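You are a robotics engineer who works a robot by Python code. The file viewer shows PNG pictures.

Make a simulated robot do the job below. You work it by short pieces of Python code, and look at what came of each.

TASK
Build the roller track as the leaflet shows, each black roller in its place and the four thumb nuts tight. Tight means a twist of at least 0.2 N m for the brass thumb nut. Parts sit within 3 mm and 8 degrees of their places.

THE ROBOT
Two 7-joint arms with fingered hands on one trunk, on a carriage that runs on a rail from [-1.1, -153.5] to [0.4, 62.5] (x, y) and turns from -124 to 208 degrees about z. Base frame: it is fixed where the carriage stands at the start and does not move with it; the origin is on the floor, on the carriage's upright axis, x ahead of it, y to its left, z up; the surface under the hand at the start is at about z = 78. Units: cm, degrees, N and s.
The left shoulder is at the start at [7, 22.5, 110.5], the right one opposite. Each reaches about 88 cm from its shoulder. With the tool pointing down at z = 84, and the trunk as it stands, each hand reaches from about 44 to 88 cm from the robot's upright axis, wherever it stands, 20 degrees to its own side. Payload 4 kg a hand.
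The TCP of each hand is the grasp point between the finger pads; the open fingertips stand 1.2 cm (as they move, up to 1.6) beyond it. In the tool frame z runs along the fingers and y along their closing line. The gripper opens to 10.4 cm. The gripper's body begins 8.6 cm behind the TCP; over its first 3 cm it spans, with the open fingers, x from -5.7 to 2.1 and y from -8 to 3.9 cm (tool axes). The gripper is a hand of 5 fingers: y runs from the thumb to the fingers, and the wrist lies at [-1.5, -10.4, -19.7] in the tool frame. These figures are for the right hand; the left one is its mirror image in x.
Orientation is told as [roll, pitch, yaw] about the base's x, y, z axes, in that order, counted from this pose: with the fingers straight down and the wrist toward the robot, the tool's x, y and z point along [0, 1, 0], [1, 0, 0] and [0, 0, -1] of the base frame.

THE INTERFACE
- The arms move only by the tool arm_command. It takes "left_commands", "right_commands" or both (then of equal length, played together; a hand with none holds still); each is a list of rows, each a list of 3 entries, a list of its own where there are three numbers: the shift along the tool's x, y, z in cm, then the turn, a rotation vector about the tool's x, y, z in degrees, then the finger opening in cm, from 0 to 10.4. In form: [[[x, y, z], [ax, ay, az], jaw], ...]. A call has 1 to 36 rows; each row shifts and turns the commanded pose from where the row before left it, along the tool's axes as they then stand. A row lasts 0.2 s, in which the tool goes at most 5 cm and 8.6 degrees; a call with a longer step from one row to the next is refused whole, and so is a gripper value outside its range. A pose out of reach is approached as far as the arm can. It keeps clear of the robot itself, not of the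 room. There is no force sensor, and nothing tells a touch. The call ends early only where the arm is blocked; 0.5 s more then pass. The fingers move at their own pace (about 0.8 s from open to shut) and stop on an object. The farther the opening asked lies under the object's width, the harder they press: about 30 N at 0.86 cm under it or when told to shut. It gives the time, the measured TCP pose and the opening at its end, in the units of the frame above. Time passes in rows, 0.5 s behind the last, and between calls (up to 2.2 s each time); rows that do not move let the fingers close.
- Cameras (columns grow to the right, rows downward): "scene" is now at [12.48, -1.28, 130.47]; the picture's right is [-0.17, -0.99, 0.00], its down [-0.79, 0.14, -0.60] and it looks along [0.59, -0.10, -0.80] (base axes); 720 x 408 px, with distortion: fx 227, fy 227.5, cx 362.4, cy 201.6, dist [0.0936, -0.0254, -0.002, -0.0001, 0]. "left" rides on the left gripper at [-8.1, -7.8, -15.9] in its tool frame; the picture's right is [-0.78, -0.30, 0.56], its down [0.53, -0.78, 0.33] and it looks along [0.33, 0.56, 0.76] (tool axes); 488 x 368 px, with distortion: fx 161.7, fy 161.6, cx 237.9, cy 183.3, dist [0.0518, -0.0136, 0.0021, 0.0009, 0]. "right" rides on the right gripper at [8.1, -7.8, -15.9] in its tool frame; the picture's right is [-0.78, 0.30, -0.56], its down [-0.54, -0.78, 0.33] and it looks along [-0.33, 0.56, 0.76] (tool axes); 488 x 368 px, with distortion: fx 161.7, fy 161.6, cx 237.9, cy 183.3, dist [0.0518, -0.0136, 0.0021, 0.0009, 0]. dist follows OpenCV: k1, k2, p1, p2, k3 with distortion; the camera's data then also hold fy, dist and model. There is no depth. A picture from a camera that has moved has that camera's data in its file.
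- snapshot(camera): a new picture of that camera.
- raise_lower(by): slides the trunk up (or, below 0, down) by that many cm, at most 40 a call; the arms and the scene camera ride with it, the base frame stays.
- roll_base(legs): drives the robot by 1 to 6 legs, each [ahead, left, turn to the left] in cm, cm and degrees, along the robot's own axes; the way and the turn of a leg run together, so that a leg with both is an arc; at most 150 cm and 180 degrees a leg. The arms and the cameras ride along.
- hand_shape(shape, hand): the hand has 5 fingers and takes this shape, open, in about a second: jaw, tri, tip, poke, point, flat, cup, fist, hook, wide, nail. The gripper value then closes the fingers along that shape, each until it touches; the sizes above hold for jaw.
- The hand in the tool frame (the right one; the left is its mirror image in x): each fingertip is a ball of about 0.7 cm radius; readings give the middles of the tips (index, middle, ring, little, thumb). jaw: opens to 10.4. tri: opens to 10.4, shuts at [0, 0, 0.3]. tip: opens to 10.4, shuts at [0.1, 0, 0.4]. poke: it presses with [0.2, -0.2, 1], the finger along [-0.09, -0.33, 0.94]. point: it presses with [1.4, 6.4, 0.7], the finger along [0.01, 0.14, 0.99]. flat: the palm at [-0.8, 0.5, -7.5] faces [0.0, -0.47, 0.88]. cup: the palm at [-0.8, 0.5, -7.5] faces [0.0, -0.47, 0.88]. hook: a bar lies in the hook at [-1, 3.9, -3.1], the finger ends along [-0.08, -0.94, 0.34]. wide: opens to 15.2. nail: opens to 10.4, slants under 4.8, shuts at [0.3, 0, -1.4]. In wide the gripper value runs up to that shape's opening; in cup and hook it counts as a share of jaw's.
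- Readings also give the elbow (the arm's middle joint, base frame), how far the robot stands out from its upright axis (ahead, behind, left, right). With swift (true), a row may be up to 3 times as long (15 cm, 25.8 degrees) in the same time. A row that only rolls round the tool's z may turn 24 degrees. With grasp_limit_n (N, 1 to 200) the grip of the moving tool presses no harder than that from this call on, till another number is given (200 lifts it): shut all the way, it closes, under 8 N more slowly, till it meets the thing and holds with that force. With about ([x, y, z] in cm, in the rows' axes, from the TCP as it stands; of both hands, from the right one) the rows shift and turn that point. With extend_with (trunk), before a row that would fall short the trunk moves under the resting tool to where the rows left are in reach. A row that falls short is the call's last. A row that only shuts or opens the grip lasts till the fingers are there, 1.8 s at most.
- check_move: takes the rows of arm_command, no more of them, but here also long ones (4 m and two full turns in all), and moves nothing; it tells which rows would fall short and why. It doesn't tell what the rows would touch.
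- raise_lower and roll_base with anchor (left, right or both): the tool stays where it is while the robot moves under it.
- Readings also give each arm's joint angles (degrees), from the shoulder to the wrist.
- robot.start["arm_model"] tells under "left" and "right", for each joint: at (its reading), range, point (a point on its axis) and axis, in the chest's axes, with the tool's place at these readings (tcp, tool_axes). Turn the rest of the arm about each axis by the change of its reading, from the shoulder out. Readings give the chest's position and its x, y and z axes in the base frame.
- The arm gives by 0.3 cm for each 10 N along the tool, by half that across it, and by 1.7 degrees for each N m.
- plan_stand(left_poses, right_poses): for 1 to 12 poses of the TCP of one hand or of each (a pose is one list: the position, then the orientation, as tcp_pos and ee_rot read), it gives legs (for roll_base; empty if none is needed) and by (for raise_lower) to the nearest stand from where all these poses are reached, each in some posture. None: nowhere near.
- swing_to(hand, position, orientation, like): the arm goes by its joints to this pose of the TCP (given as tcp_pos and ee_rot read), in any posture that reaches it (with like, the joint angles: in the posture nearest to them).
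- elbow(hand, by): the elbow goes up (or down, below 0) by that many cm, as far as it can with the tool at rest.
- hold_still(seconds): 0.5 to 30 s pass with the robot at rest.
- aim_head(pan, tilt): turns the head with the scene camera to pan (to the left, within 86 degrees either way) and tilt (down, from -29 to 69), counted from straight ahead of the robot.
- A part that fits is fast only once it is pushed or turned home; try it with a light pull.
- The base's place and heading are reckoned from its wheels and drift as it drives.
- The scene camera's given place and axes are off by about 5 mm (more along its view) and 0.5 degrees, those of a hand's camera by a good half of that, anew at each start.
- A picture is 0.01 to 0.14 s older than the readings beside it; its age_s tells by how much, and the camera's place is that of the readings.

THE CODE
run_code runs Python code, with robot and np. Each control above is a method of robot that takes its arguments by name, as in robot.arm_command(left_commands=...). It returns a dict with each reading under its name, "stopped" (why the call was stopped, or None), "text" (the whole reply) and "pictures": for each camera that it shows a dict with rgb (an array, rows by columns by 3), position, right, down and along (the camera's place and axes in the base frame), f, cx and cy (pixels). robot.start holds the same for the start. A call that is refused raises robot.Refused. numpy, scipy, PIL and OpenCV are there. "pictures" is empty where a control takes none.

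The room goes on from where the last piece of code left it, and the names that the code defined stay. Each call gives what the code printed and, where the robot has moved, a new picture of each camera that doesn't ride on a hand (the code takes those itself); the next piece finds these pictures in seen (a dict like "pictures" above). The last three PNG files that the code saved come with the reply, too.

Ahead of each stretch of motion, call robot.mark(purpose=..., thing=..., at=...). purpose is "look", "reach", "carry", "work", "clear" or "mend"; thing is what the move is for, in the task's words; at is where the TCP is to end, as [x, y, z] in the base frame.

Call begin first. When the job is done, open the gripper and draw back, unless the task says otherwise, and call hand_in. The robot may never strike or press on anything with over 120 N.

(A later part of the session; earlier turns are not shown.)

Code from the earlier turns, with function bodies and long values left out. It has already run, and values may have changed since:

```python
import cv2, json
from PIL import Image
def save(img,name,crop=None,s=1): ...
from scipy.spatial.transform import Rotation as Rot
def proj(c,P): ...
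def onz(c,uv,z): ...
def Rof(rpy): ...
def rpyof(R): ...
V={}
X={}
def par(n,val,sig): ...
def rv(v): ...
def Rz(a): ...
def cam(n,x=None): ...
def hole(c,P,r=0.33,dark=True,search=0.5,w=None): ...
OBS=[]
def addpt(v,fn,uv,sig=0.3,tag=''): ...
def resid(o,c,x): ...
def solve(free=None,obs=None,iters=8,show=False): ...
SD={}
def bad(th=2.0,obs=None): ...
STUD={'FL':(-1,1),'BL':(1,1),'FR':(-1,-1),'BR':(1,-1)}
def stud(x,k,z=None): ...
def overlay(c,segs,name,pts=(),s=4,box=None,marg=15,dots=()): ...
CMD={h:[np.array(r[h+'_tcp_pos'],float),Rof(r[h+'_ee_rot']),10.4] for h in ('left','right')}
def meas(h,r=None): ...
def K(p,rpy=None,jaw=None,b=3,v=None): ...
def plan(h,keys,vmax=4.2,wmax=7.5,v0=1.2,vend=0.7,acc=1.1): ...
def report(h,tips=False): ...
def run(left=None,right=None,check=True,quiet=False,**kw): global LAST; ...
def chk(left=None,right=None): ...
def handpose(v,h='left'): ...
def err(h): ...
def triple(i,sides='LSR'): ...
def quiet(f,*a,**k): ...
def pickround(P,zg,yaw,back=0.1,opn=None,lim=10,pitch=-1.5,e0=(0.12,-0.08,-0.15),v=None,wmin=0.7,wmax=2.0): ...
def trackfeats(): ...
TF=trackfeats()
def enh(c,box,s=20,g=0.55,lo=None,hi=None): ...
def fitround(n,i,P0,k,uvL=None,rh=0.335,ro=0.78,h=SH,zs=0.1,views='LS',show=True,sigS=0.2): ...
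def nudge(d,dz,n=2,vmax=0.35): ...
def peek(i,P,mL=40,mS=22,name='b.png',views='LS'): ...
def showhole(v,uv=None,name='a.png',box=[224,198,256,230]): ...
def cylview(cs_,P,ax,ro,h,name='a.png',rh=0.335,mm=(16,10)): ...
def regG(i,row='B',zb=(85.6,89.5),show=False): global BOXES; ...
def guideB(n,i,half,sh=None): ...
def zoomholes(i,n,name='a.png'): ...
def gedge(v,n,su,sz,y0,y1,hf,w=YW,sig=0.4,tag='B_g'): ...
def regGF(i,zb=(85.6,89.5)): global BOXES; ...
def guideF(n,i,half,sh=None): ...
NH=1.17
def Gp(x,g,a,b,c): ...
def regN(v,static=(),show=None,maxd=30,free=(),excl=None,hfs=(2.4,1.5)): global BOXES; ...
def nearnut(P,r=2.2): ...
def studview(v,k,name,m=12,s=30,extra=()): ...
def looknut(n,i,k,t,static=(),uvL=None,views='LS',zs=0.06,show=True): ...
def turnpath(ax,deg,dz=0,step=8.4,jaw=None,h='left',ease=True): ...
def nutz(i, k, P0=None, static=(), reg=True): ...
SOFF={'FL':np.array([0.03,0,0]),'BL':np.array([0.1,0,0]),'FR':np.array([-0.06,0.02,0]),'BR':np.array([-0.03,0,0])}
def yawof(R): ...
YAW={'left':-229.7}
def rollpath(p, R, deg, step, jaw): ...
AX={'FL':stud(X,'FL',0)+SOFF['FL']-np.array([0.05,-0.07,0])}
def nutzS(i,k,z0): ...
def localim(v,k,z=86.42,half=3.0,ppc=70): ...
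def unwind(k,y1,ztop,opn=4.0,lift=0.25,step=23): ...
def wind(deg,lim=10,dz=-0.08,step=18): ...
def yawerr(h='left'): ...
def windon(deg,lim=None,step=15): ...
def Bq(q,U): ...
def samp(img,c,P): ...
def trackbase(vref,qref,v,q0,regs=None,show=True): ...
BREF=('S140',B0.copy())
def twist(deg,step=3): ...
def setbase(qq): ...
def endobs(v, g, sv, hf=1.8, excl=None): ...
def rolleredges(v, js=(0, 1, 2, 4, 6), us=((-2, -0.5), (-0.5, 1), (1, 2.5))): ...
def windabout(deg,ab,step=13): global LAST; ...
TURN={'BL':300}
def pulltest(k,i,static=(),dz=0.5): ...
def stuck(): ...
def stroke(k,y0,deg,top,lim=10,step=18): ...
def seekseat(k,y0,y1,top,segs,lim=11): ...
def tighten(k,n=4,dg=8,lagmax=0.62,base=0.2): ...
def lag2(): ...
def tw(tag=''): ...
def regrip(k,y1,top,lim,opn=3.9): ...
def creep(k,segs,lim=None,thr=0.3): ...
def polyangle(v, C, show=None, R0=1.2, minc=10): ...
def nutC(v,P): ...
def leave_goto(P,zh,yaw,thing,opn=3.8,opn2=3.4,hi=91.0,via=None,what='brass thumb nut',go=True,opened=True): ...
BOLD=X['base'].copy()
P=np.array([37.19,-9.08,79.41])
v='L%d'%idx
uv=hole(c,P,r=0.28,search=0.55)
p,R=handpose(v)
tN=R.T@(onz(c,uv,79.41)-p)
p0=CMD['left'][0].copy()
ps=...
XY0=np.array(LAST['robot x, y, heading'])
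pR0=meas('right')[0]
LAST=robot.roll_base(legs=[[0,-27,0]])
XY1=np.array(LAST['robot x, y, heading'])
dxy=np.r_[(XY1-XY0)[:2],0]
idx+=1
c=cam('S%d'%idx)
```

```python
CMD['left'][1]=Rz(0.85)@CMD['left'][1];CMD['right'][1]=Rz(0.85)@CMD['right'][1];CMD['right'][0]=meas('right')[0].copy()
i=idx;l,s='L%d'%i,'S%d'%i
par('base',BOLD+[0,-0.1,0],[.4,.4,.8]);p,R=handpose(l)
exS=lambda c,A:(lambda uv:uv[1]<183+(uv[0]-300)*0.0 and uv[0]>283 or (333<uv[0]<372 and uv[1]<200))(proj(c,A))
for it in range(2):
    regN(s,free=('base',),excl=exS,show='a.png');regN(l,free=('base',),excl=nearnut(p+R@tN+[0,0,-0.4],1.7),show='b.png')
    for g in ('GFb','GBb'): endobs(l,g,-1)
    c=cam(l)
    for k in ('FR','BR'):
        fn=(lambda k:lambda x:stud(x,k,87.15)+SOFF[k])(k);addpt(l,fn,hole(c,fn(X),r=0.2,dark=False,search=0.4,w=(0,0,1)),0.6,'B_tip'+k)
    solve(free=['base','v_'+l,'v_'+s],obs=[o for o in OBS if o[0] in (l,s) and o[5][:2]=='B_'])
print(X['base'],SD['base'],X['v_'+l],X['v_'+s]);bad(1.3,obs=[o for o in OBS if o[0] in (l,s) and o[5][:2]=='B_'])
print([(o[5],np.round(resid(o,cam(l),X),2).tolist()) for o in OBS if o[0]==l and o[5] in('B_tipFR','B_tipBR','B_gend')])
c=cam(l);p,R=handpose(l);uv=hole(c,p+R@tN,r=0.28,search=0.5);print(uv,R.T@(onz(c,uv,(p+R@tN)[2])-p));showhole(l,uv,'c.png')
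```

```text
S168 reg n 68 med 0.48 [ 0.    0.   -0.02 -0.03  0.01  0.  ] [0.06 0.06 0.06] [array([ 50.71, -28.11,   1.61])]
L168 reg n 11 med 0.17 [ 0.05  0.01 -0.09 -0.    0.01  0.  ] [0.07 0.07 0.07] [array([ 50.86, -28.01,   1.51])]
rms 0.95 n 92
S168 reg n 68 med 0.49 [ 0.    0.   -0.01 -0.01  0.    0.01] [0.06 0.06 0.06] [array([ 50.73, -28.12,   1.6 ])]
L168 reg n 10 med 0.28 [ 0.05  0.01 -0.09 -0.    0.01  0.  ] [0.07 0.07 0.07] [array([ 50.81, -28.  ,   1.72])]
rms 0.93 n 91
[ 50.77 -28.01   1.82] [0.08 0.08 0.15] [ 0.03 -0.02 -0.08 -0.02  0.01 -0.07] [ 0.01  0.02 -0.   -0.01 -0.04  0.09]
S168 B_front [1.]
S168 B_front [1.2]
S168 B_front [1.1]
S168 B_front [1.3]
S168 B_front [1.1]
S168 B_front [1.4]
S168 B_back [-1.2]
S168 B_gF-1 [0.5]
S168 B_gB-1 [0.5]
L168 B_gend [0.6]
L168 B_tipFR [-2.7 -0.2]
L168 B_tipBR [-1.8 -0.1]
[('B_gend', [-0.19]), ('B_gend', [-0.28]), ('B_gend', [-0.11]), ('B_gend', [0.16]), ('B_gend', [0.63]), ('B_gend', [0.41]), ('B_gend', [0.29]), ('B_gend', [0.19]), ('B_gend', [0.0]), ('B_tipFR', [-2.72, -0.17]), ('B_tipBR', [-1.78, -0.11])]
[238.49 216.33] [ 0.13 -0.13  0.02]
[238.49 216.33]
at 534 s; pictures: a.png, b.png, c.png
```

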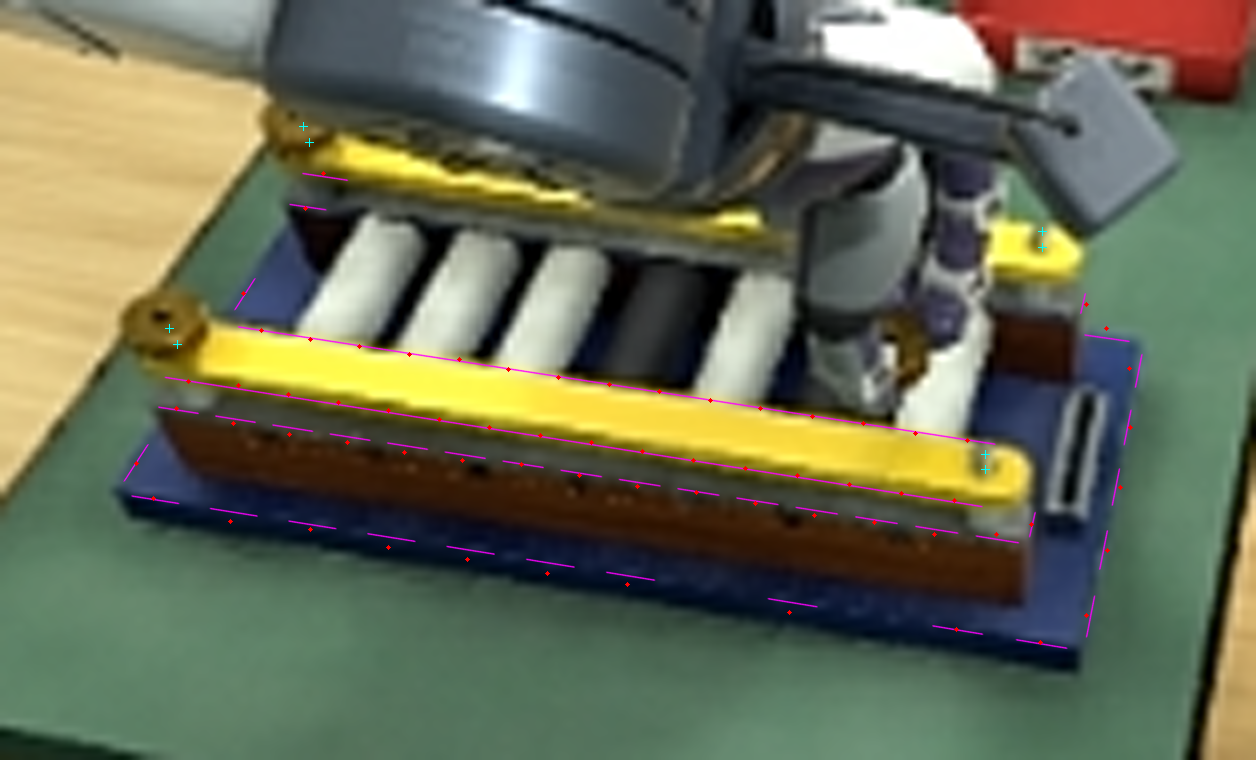

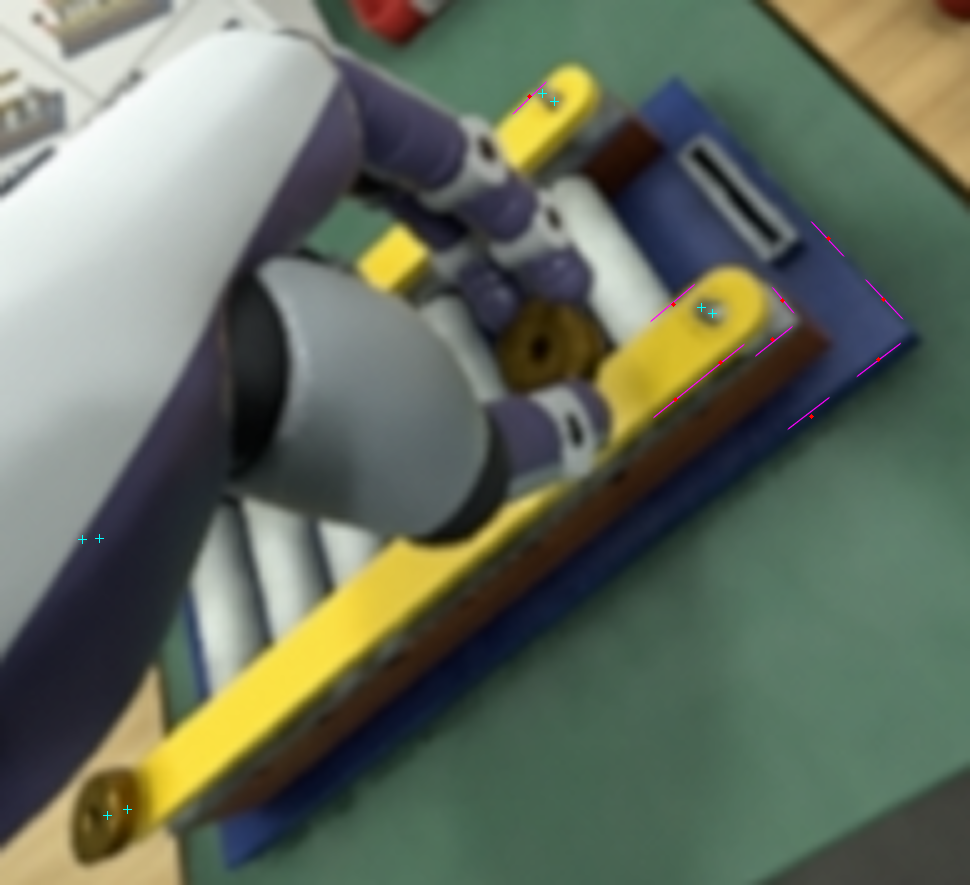

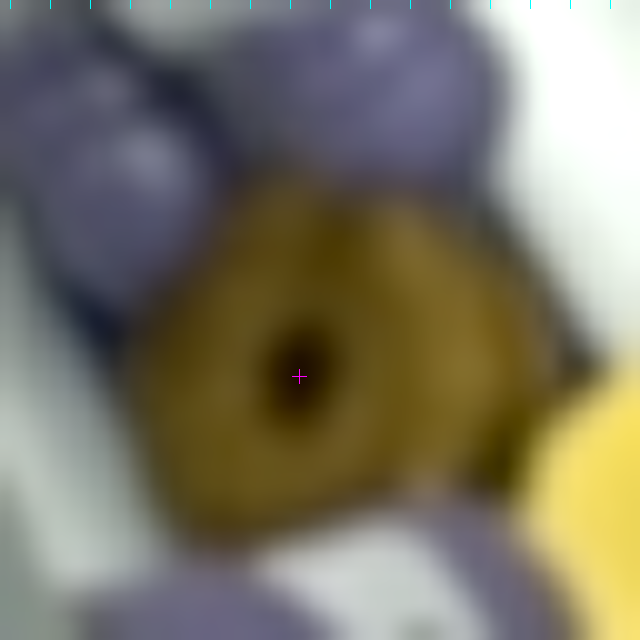

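```python
setbase([50.77,-28.02,1.75]);OBS[:]=[o for o in OBS if not o[5].startswith('B_tip')]
tN=np.array([0.18,-0.08,0.08])
Rg=Rof([0,0,70]);ph=stud(X,'FR',87.95+NH)+SOFF['FR']-Rg@tN-np.array([0.0,-0.08,-0.05]);Rg=rv([0.1,0.1,0.1])@Rg
ks=[K([ph[0],ph[1],91.0],Rg,b=1.2),K(ph)]
ps=plan('left',ks,vmax=3.0,v0=0.8,acc=0.8,vend=0.4);assert 'every row is in reach' in chk(ps+rollpath(ph,Rg,-300,15,0));run(ps);report('left',True);YAW['left']=70
idx+=1;triple(idx,'LS');i=idx;peek(i,stud(X,'FR',88.2),mL=45,mS=20,name='a.png');p,R=handpose('L%d'%i);regN('L%d'%i,(),'c.png',excl=nearnut(p+R@tN+[0,0,-0.4],1.6))
p,R=handpose('L%d'%i);d=fitround('N3',i,p+R@tN,'FR',None,rh=0.28,ro=1.22,h=NH,zs=0.1,views='L')
```

```text
35 rows: every row is in reach
left fingertips at the last pose, as now bent (base frame): [[46.0, -40.3, 88.7], [44.3, -41.1, 88.7], [44.4, -43.7, 95.6], [43.5, -44.5, 96.1], [47.2, -43.2, 88.7]]
left t 537.5 pos [ 46.21 -41.76  88.98] rpy [ 0.3  0.3 70. ] w 1.58 | err [-0.13 -0.23 -0.27] [-0.28  0.28 -0.1 ] | q [111, 14, -115, 110, 91, -100, 158] chest [-0.45, -51.39, 110.31] 
left t 537.5 pos [ 46.21 -41.76  88.98] rpy [ 0.3  0.3 70. ] w 1.58 | err [-0.13 -0.23 -0.27] [-0.28  0.28 -0.1 ] | q [111, 14, -115, 110, 91, -100, 158] chest [-0.45, -51.39, 110.31] 
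  tips [[-0.83, 1.26, 0.4], [0.9, 1.62, 0.48], [2.54, -0.42, -6.4], [3.6, -0.53, -7.07], [-0.03, -1.69, 0.26]]
L169 reg n 26 med 0.45 [ 0.1   0.04 -0.    0.03  0.   -0.  ] [0.04 0.05 0.06] []
FR mouth - stud [-0.25 -0.12  0.83] sd [0.06 0.08 0.1 ] [array([0., 0.])] in hand [ 0.16 -0.05  0.08] exec err [-0.22 -0.24 -0.17]
at 538 s; pictures: scene, a.png, c.png, b.png
```

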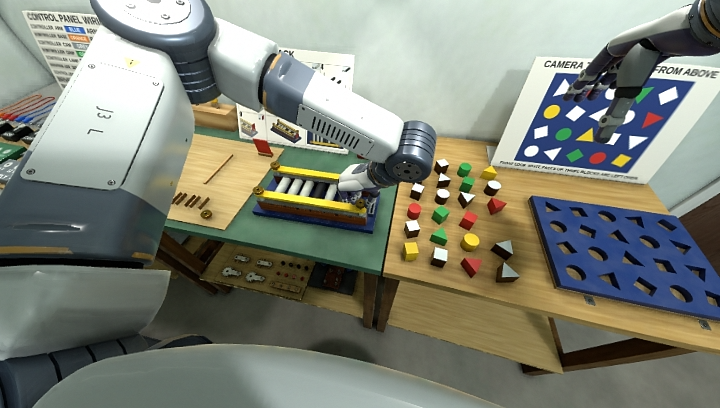

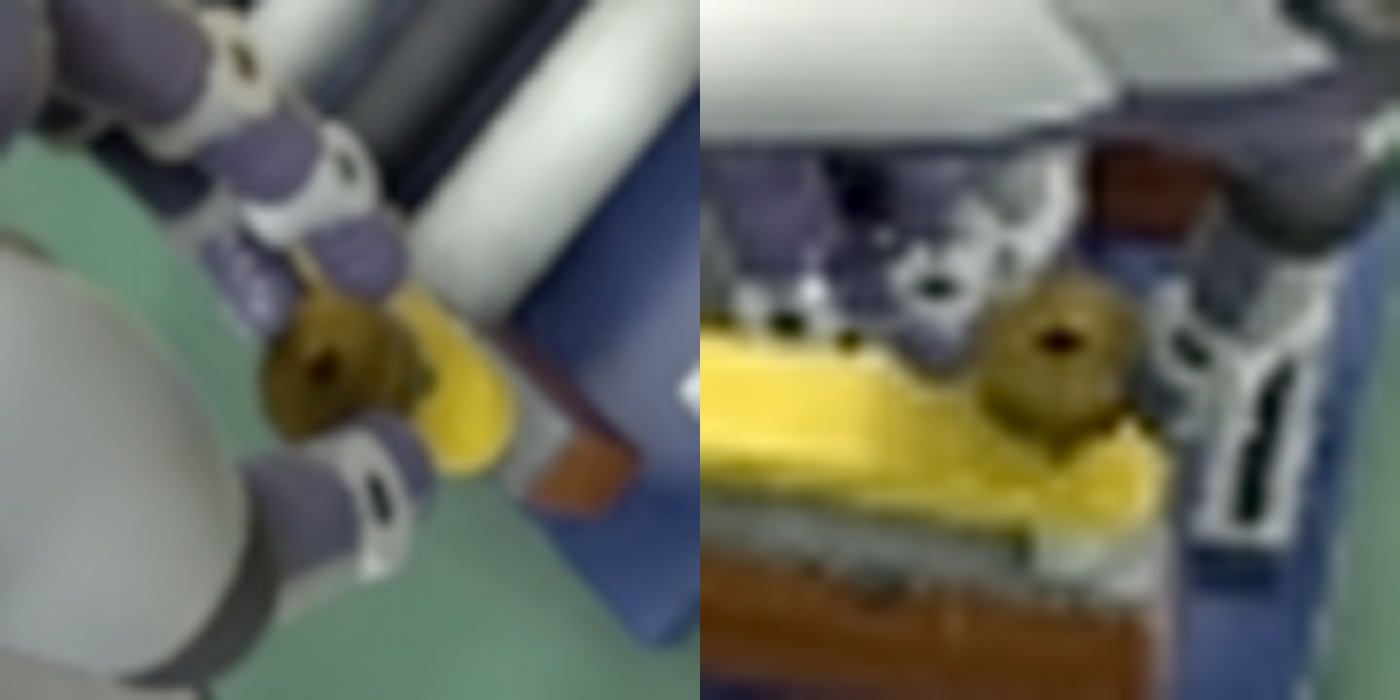

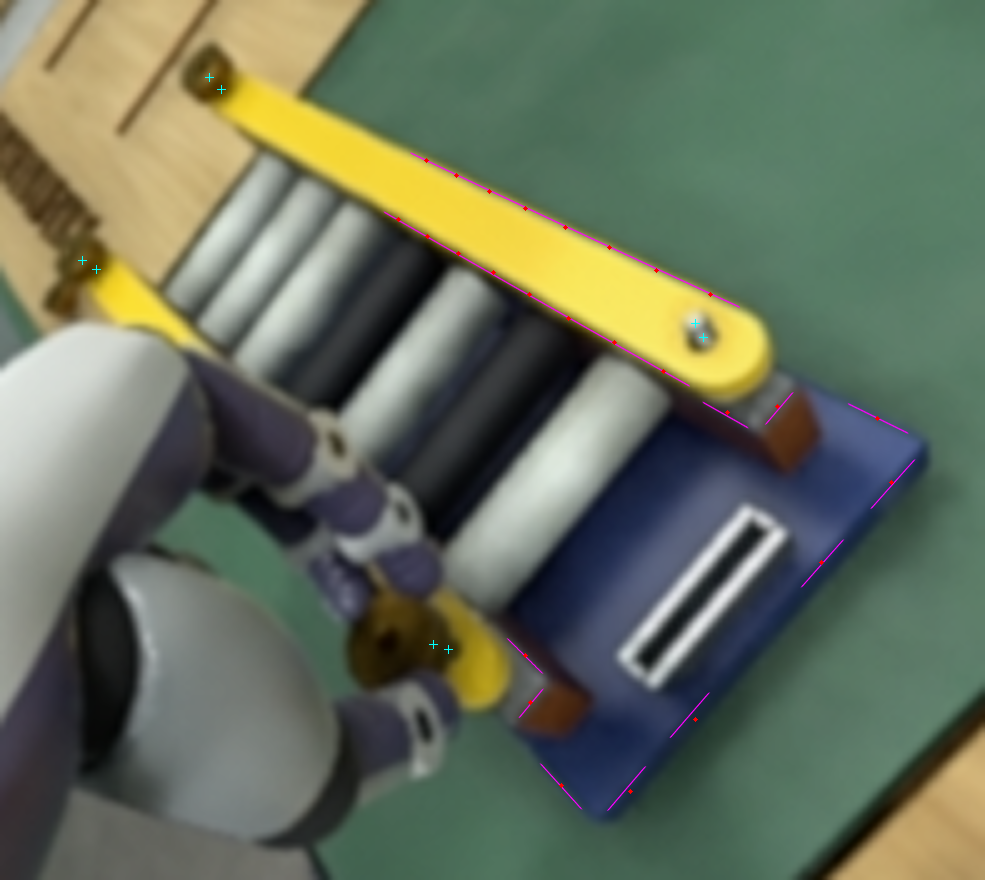

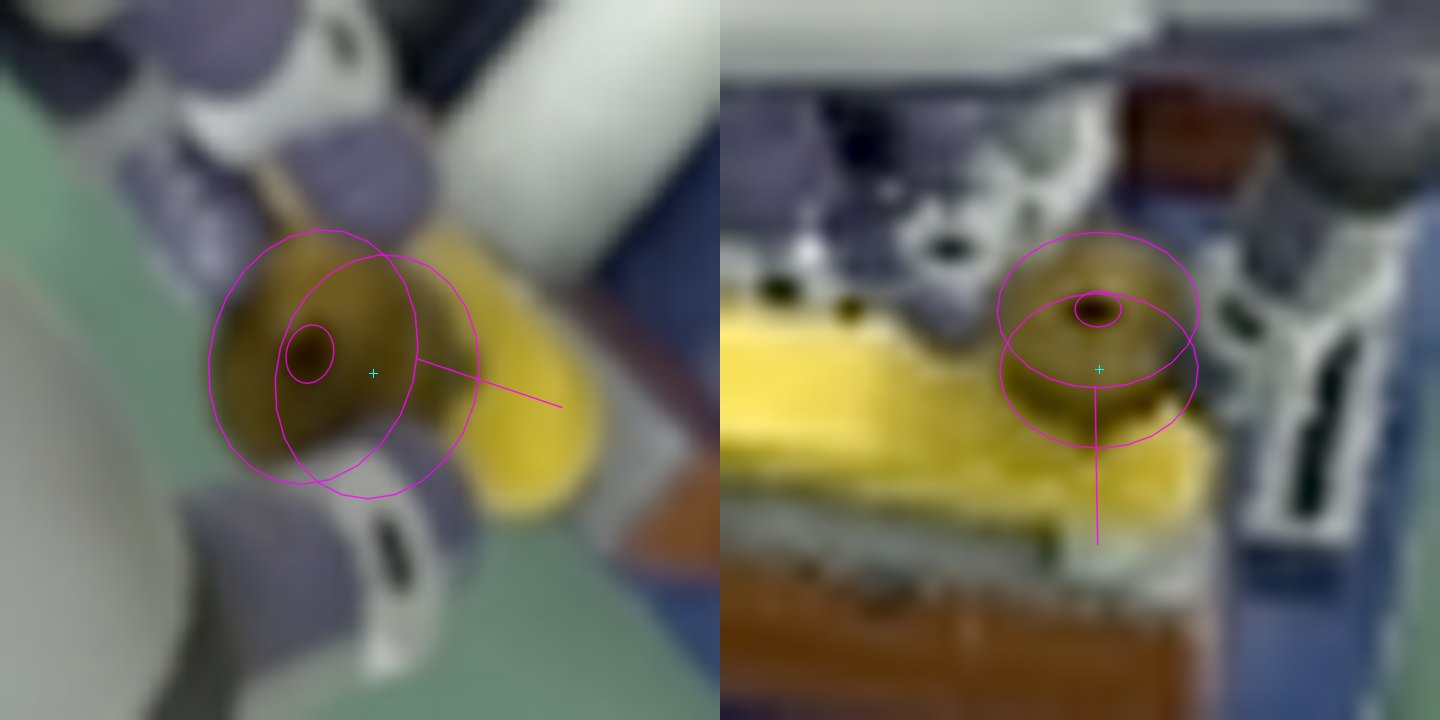

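```python
def looknut(n,i,k,t,static=(),views='LS',zs=0.08,show=True):
    triple(i,'LS');l='L%d'%i;p,R=handpose(l);ex=nearnut(p+R@t+[0,0,-0.4],1.5);regN(l,static,excl=ex)
    for g in ('GFb','GBb'): endobs(l,g,STUD[k][1],excl=ex)
    quiet(solve,free=['v_'+l],obs=[o for o in OBS if o[0]==l and o[5][:2]=='B_']);print(X['v_'+l],[round(float(resid(o,cam(l),X)[0]),1) for o in OBS if o[0]==l and o[5]=='B_gend'])
    p,R=handpose(l);d=fitround(n,i,p+R@t,k,None,rh=0.28,ro=1.22,h=NH,zs=zs,views=views,show=show,sigS=0.25);print('off the stud',d-SOFF[k]);return d-SOFF[k]
tN=np.array([0.16,-0.05,0.08])
nudge([0.15,0.10],-0.38,vmax=0.3)
idx+=1;d=looknut('N3b',idx,'FR',tN)
```

```text
left t 538.5 pos [ 46.1  -41.8   88.76] rpy [ 0.2  0.3 69.9] w 1.59 | err [-0.39 -0.37 -0.11] [-0.31  0.19 -0.2 ] | q [111, 14, -115, 110, 90, -100, 159] chest [-0.44, -51.38, 110.31] 
L170 reg n 26 med 0.41 [-0.07 -0.08  0.07  0.01  0.01  0.05] [0.04 0.05 0.06] []
[-0.07 -0.1   0.08 -0.01  0.04 -0.  ] [-0.7, -0.5, 0.1, 0.4, 0.9, 1.0]
FR mouth - stud [-0.25 -0.01  0.5 ] sd [0.04 0.05 0.07] [array([-0.01, -0.01]), array([ 0.04, -0.  ])] in hand [0.22 0.02 0.09] exec err [-0.34 -0.31 -0.11]
off the stud [-0.19 -0.03  0.5 ]
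at 539 s; pictures: scene, b.png
```

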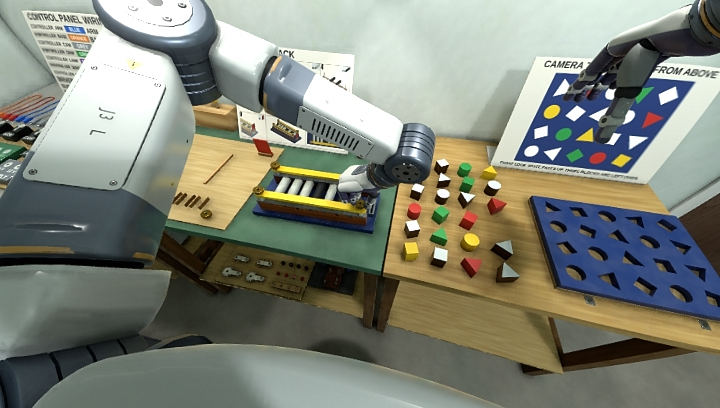

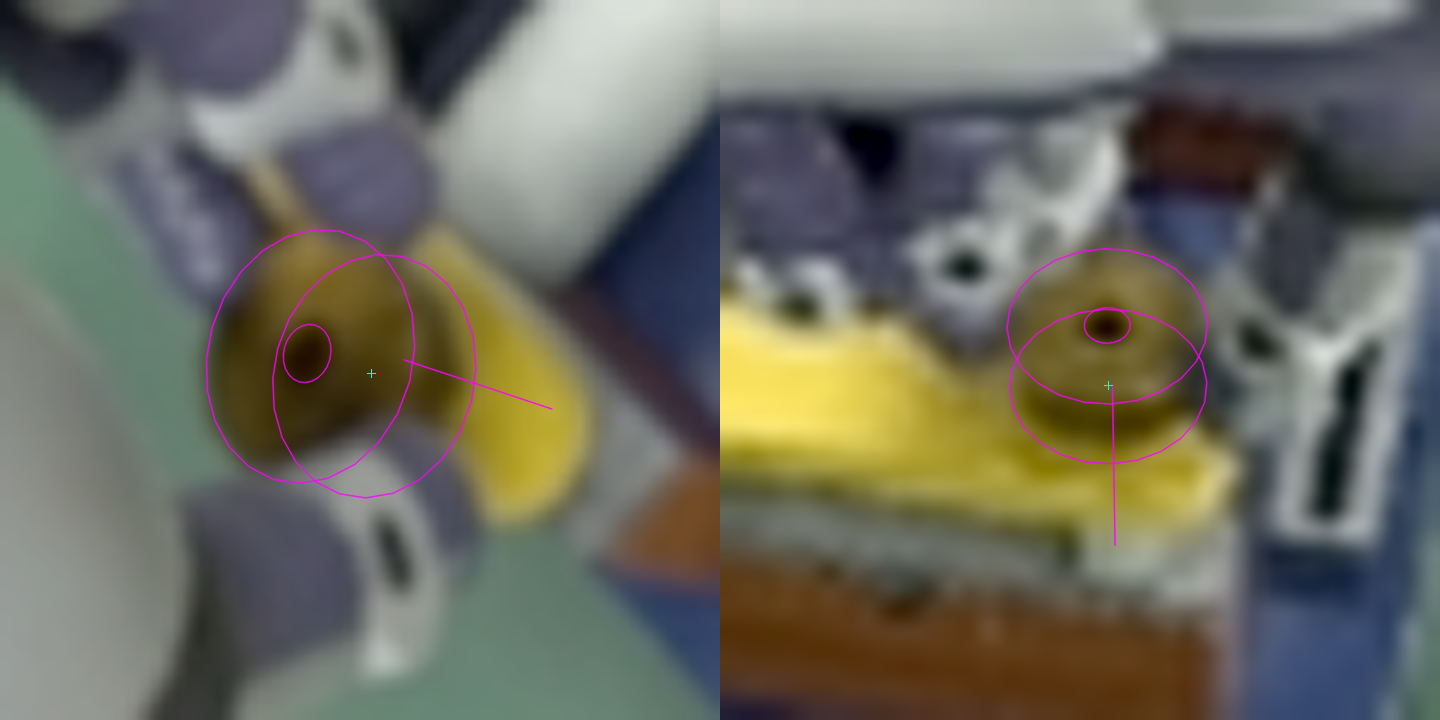

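```python
def endview(vs,k,name='a.png'):
    g='GFb' if k[0]=='F' else 'GBb';sv=STUD[k][1];z=X[g][2];ims=[]
    for v in vs:
        im=localim(v,k,z=z).astype(np.float32);im=(255*np.clip(im/np.percentile(im,97),0,1)**0.8).astype(np.uint8).copy();A=stud(X,k,z)+SOFF[k]
        for dz,col in ((0,(255,0,255)),(-0.6,(0,0,255))):
            pts=np.array([Gp(X,g,-1.03,sv*10,dz)]+[Gp(X,g,1.03*np.sin(a),sv*(13.97+1.03*np.cos(a)),dz) for a in np.radians(np.arange(-90,91,10))]+[Gp(X,g,1.03,sv*10,dz)])
            pts=np.array([onz(cam(v),proj(cam(v),q_),z) for q_ in pts])
            cv2.polylines(im,[np.c_[210-(pts[:,1]-A[1])*70,210-(pts[:,0]-A[0])*70].astype(np.int32)],False,col,1)
        cv2.drawMarker(im,(210,210),(0,255,255),cv2.MARKER_CROSS,12,1);ims.append(im)
    Image.fromarray(np.hstack(ims)).save(name)
endview(['L168','L169','L170'],'FR');endview(['S168','S169','S170'],'FR','b.png')
```

```text
at 539 s; pictures: a.png, b.png
```

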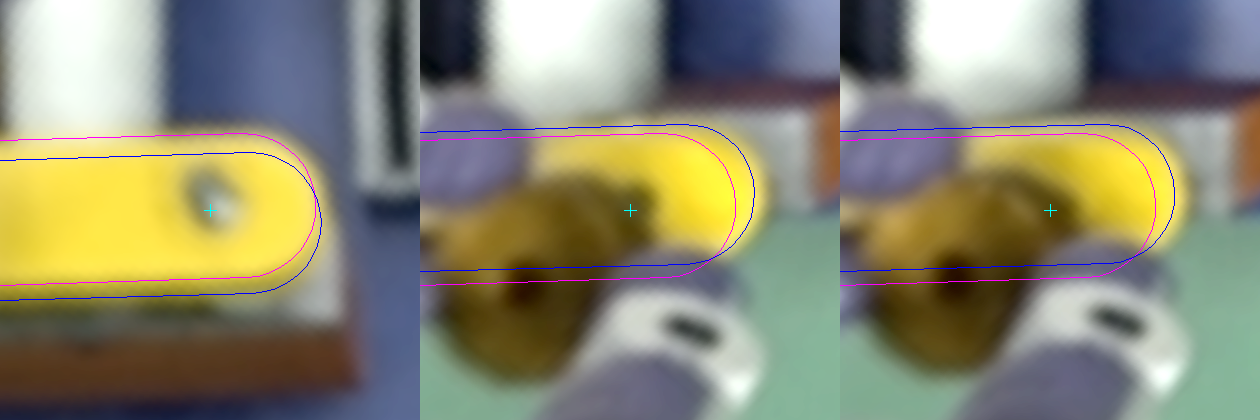

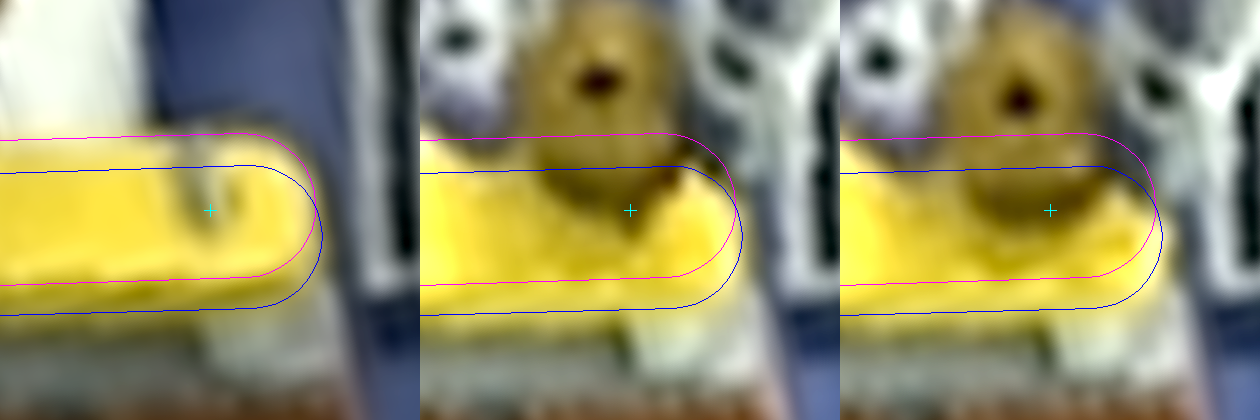

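```python
nudge([0.17,0.02],-0.14,vmax=0.3)
idx+=1;d=looknut('N3c',idx,'FR',tN)
```

```text
left t 539.1 pos [ 46.31 -41.6   88.57] rpy [ 0.3  0.3 69.9] w 1.59 | err [-0.35 -0.19 -0.16] [-0.28  0.28 -0.2 ] | q [111, 14, -115, 109, 90, -100, 158] chest [-0.43, -51.38, 110.31] 
L171 reg n 27 med 0.54 [ 0.04 -0.02  0.06  0.02 -0.01 -0.02] [0.04 0.05 0.06] []
[ 0.04 -0.07  0.05 -0.01  0.03 -0.09] [-0.7, -0.6, 0.3, 0.6, 0.9, 0.9]
FR mouth - stud [-0.07  0.04  0.34] sd [0.04 0.05 0.07] [array([-0.01,  0.01]), array([ 0.01, -0.04])] in hand [ 0.23 -0.04  0.1 ] exec err [-0.3  -0.24 -0.12]
off the stud [-0.01  0.02  0.34]
at 539 s; pictures: scene, b.png
```

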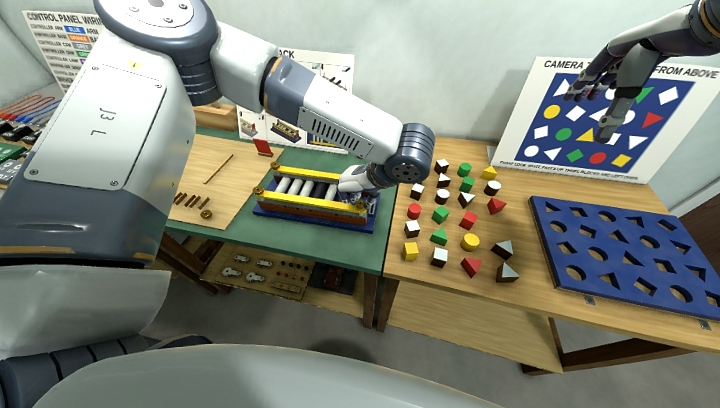

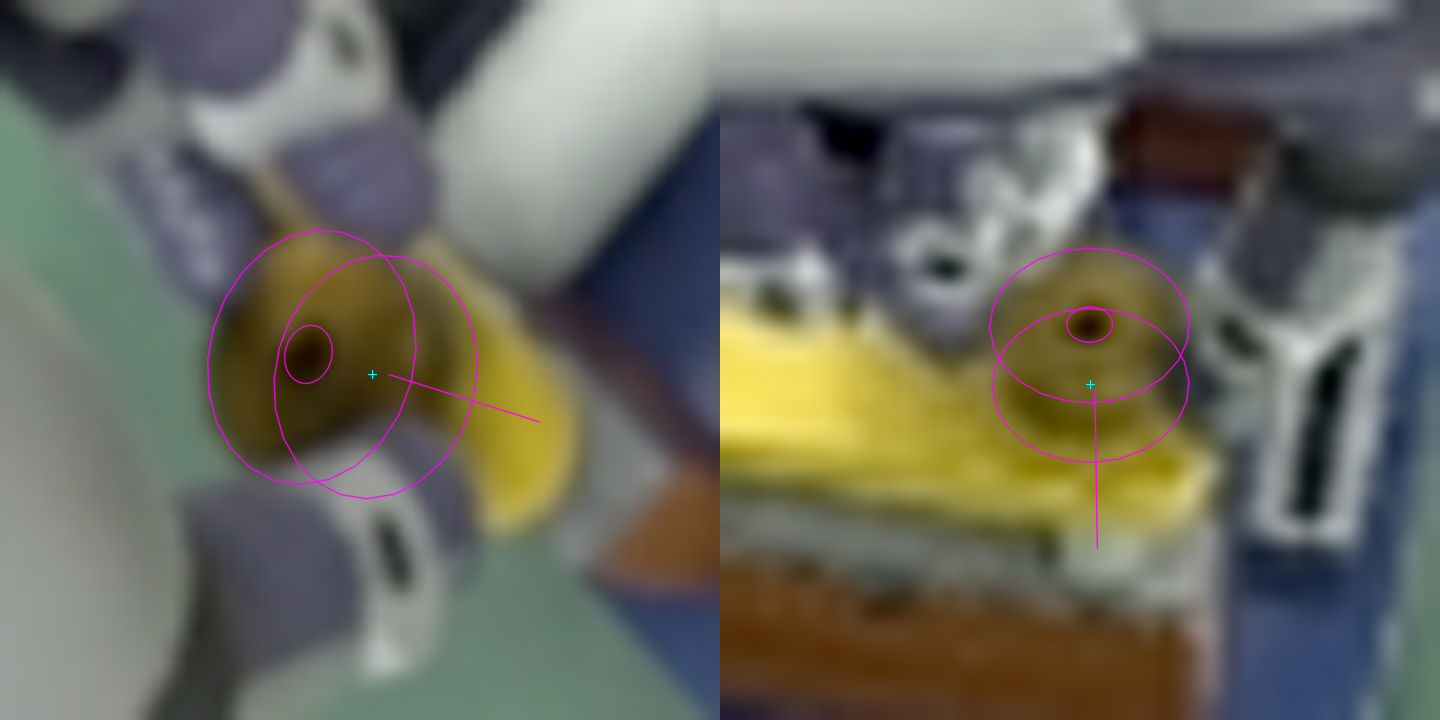

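```python
nudge([0.0,0.0],-0.72,vmax=0.25)
idx+=1;d=looknut('N3d',idx,'FR',tN);report('left',True)
```

```text
left t 540.2 pos [ 46.4  -41.57  88.13] rpy [ 0.   0.2 69.9] w 1.62 | err [-0.26 -0.16  0.12] [-0.29 -0.03 -0.2 ] | q [110, 14, -116, 109, 89, -99, 159] chest [-0.45, -51.42, 110.32] 
L172 reg n 29 med 0.69 [ 0.01  0.05  0.03  0.   -0.02  0.01] [0.04 0.05 0.06] []
[ 0.03 -0.02 -0.01 -0.03 -0.01 -0.01] [0.1, 0.2, 0.6, 0.6]
FR mouth - stud [-0.03 -0.01 -0.16] sd [0.05 0.05 0.07] [array([-0.  , -0.01]), array([0.04, 0.04])] in hand [ 0.31 -0.    0.07] exec err [-0.2  -0.34  0.07]
off the stud [ 0.03 -0.03 -0.16]
left t 540.2 pos [ 46.4  -41.57  88.13] rpy [ 0.   0.2 69.9] w 1.62 | err [-0.26 -0.16  0.12] [-0.29 -0.03 -0.2 ] | q [110, 14, -116, 109, 89, -99, 159] chest [-0.45, -51.42, 110.32] 
  tips [[-0.94, 1.18, 0.44], [0.94, 1.64, 0.31], [2.54, -0.42, -6.4], [3.6, -0.53, -7.07], [-0.13, -1.78, 0.31]]
at 540 s; pictures: scene, b.png
```

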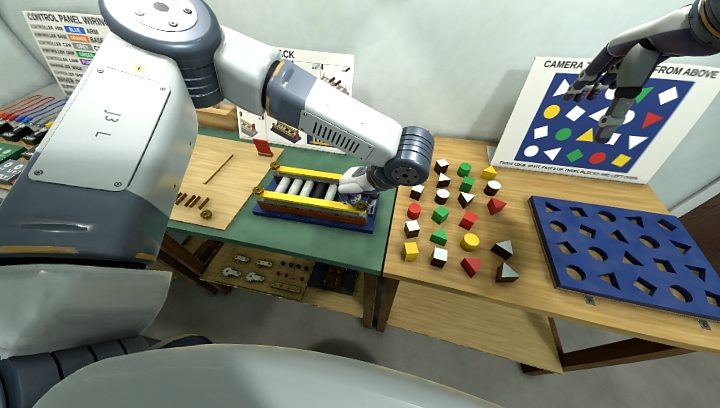

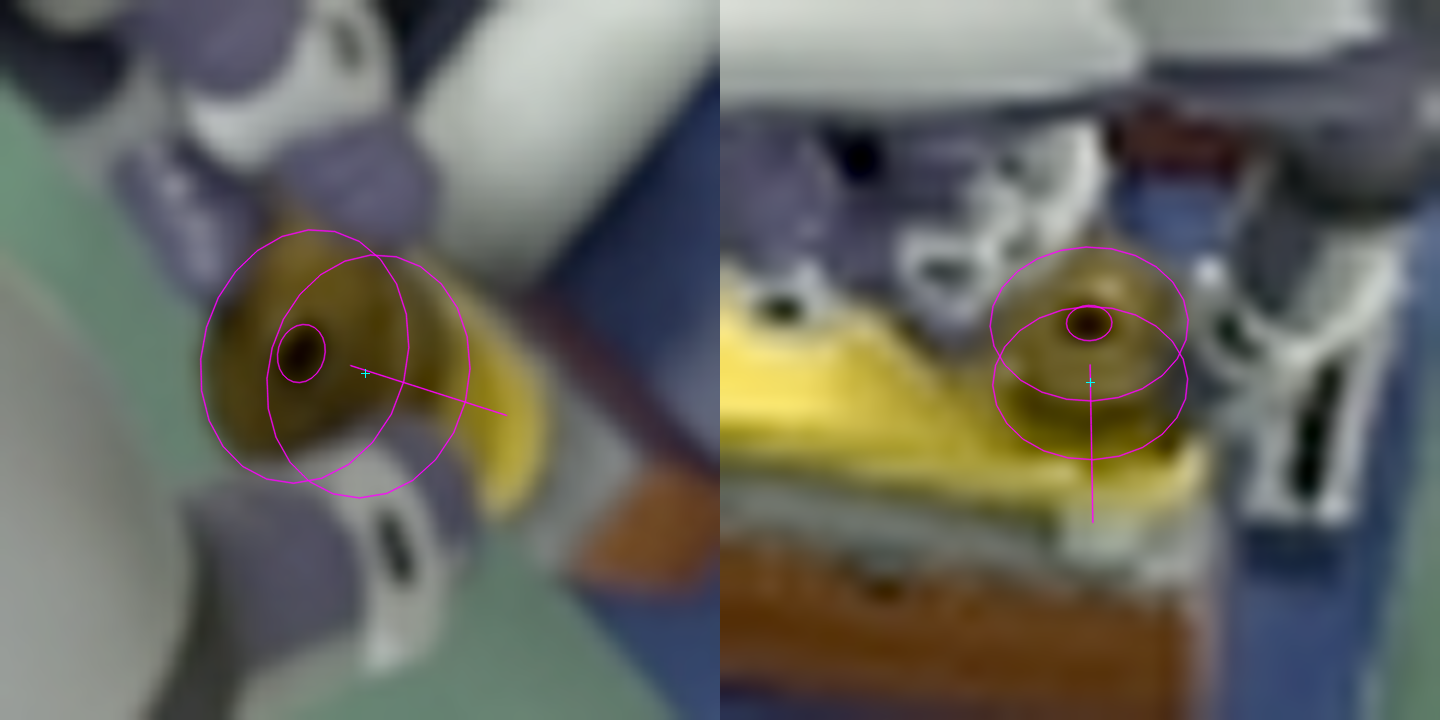

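```python
CMD['left'][0]=CMD['left'][0]+[-0.25,-0.19,-0.04]
robot.mark(purpose='work',thing='third brass thumb nut',at=[46.2,-41.6,87.7])
BREF2=('S%d'%idx,X['base'].copy())
windabout(300,[0.24,-0.02]);TURN['FR']=300
idx+=1;triple(idx,'LS');tN=np.array([0.26,0,0.07]);nutz(idx,'FR')
idx+=1;pulltest('FR',idx)
ims=[cv2.resize(enh(V['L%d'%i]['c'],[218,194,268,244],s=10,g=0.7),(600,600)) for i in (idx-1,idx)];Image.fromarray(np.hstack(ims)).save('a.png')
REG2=[((-7,-3.2),(-7,1),86.2),((-7,-3.2),(1,8),86.2),((-7,-3.2),(8,16.5),86.2),((3.5,7),(2,9),86.1),((3.5,7),(9,16),86.1),((-0.5,3),(1.5,12.5),83.5),((-9,-3),(15,19),79.8),((-9,-5.8),(-19,-14),79.8),((-7,-5.5),(-16,-8),83.6)]
qq=trackbase(*BREF2,'S%d'%idx,X['base'],regs=REG2)
```

```text
left t 545.6 pos [ 46.39 -41.37  88.06] rpy [  0.    0.2 130.4] w 1.4 | err [ 0.04 -0.    0.09] [-0.25 -0.23  0.3 ] | q [102, 14, -111, 87, 115, -108, -160] chest [-0.32, -51.34, 110.16] 
  tips [[-0.87, 1.16, 0.5], [0.89, 1.61, 0.4], [2.54, -0.42, -6.4], [3.6, -0.53, -7.07], [0.06, -1.67, 0.3]]
L173 reg n 61 med 0.41 [-0.02  0.03  0.17 -0.01  0.03  0.03] [0.03 0.05 0.03] []
uv [237.46 216.86] nut top z 87.85 side miss 0.03 hand z 88.08 exec [ 0.16 -0.02  0.11] in hand [0.45 0.03 0.23]
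left t 546.3 pos [ 46.42 -41.37  88.19] rpy [  0.1  -0.1 130.2] w 1.33 | err [ 0.07 -0.   -0.28] [-0.09  0.04  0.1 ] | q [102, 14, -110, 87, 115, -108, -161] chest [-0.23, -51.43, 110.29] 
  tips [[-0.87, 1.16, 0.5], [0.89, 1.61, 0.4], [2.54, -0.42, -6.4], [3.6, -0.53, -7.07], [0.06, -1.67, 0.3]]
hand rose 0.12999999999999545
L174 reg n 60 med 0.36 [-0.06 -0.04  0.11 -0.04  0.06 -0.01] [0.03 0.05 0.03] []
uv [237.59 216.91] nut top z 87.92 side miss 0.03 hand z 88.26 exec [ 0.12  0.   -0.21] in hand [ 0.43 -0.01  0.35]
S174 base [ 50.8  -27.97   1.74] shift [ 0.03  0.05 -0.01] rms [0.13 0.13 0.13 0.14 0.17 0.08 0.09 0.09 0.2 ]
at 546 s; pictures: scene, a.png
```

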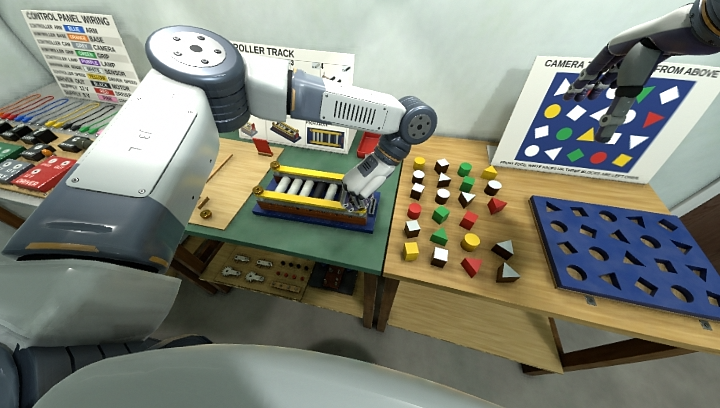

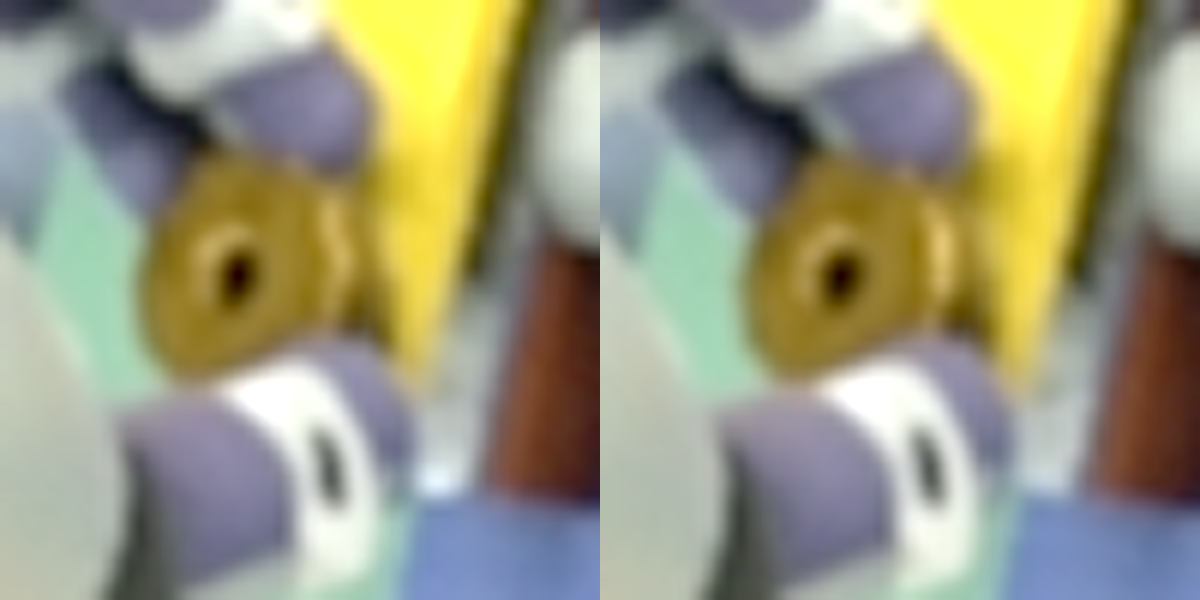

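```python
print(stud(X,'FR',0)+SOFF['FR'])
```

```text
[ 46.14 -41.62   0.  ]
at 546 s; pictures: none, as the robot has not moved
```

```python
k='FR'
AX[k]=stud(X,k,0)+SOFF[k]-np.array([0.03,-0.03,0])
robot.mark(purpose='work',thing='third brass thumb nut',at=[46.1,-41.6,88.0])
b=stroke(k,70,300,87.95)
tN=np.array([0,0,0.08])
idx+=1;triple(idx,'LS');z=nutz(idx,k);nutzS(idx,k,z);peek(idx,np.r_[AX[k][:2],z])
```

```text
left t 551.8 pos [ 46.09 -41.59  87.82] rpy [ 0.   0.3 70.2] w 3.64 | err [-0.02  0.   -0.18] [-0.28  0.1   0.2 ] | q [109, 15, -115, 110, 89, -100, 160] chest [-0.38, -51.34, 110.23] 
left t 556.9 pos [ 45.97 -41.71  87.94] rpy [  0.8   0.  129.9] w 1.79 | err [-0.14 -0.12 -0.01] [-0.51  0.61 -0.1 ] | q [101, 14, -110, 88, 115, -108, -160] chest [-0.35, -51.29, 110.24] 
  tips [[-0.9, 1.59, 0.44], [0.81, 1.29, 0.33], [2.48, -0.54, -6.59], [3.77, -0.63, -7.04], [-0.19, -1.76, 0.34]]
   turned 600 finger lag 0.15 wrist lag -0.10
L175 reg n 59 med 0.38 [ 0.05  0.01  0.13 -0.01 -0.01  0.19] [0.03 0.04 0.03] []
uv [240.9 213.7] nut top z 87.78 side miss -0.03 hand z 87.99 exec [-0.02 -0.18  0.04] in hand [-0.16  0.1   0.21]
S nut top z 87.43 side 0.12
at 557 s; pictures: scene, b.png
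```

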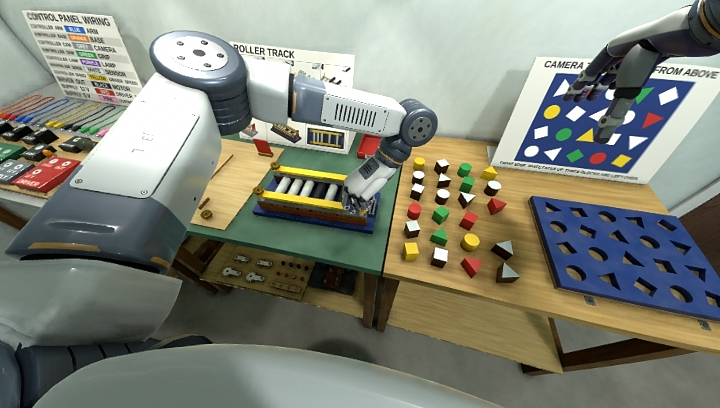

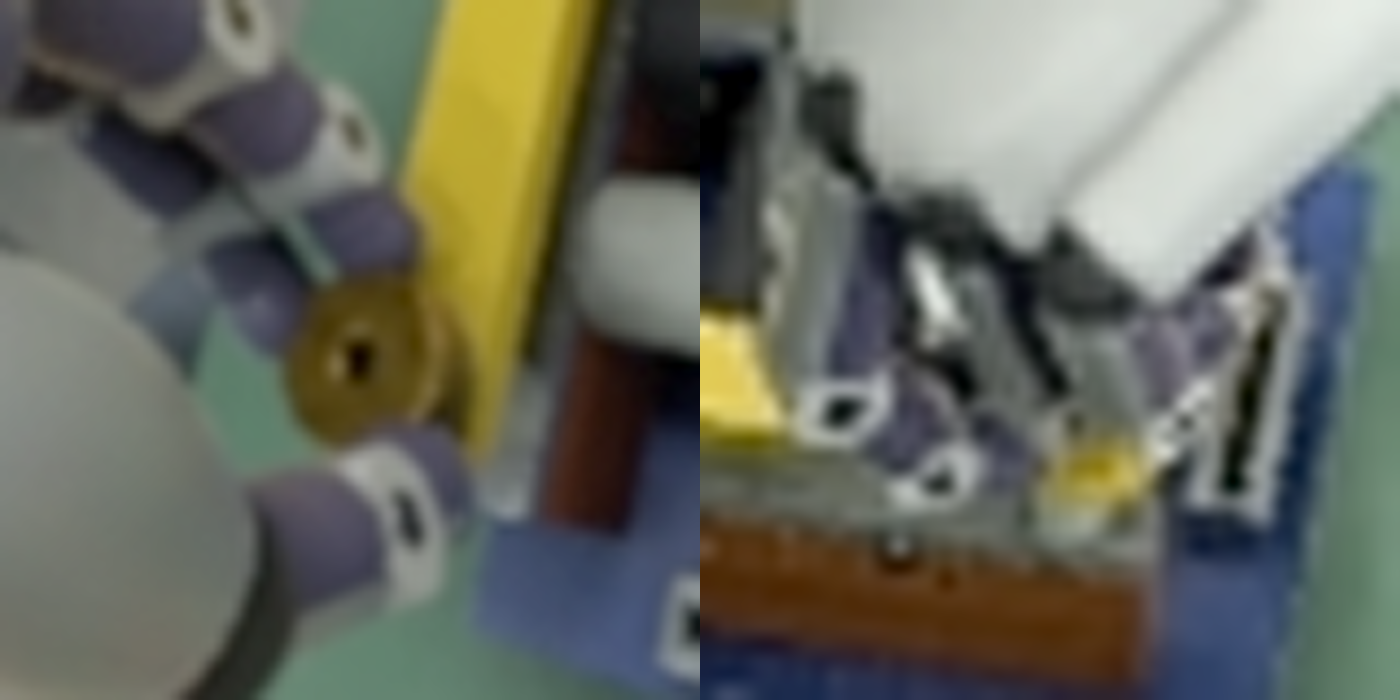

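```python
b=stroke(k,70,300,87.85)
if not b and stuck()[0]<0.25:
    b=stroke(k,70,300,87.78)
idx+=1;triple(idx,'LS');z=nutz(idx,k);nutzS(idx,k,z);peek(idx,np.r_[AX[k][:2],z])
qq=trackbase(*BREF2,'S%d'%idx,X['base'],regs=REG2)
```

```text
left t 562.4 pos [ 46.04 -41.46  87.73] rpy [ 0.   0.  70.5] w 3.11 | err [-0.07  0.13 -0.17] [0.  0.  0.5] | q [108, 15, -114, 110, 88, -101, 160] chest [-0.46, -51.41, 110.5] 
left t 567.6 pos [ 46.1  -41.69  87.54] rpy [  0.6   0.  130.2] w 1.86 | err [-0.01 -0.1  -0.31] [-0.39  0.46  0.2 ] | q [102, 14, -110, 88, 116, -108, -160] chest [-0.15, -51.29, 110.15] 
  tips [[-0.8, 1.5, 0.28], [0.98, 1.52, 0.38], [2.53, -0.45, -6.52], [3.66, -0.44, -7.03], [-0.17, -1.68, 0.32]]
   turned 900 finger lag 0.26 wrist lag 0.20
L176 reg n 58 med 0.31 [-0.06 -0.09  0.17  0.06  0.1   0.07] [0.03 0.05 0.03] []
uv [238.87 214.42] nut top z 87.76 side miss -0.01 hand z 87.89 exec [0.09 0.   0.04] in hand [0.06 0.02 0.12]
S nut top z 87.4 side 0.18
S176 base [ 50.81 -27.96   1.72] shift [ 0.04  0.06 -0.03] rms [0.16 0.14 0.15 0.16 0.19 0.07 0.09 0.14 0.2 ]
at 568 s; pictures: scene, b.png
```

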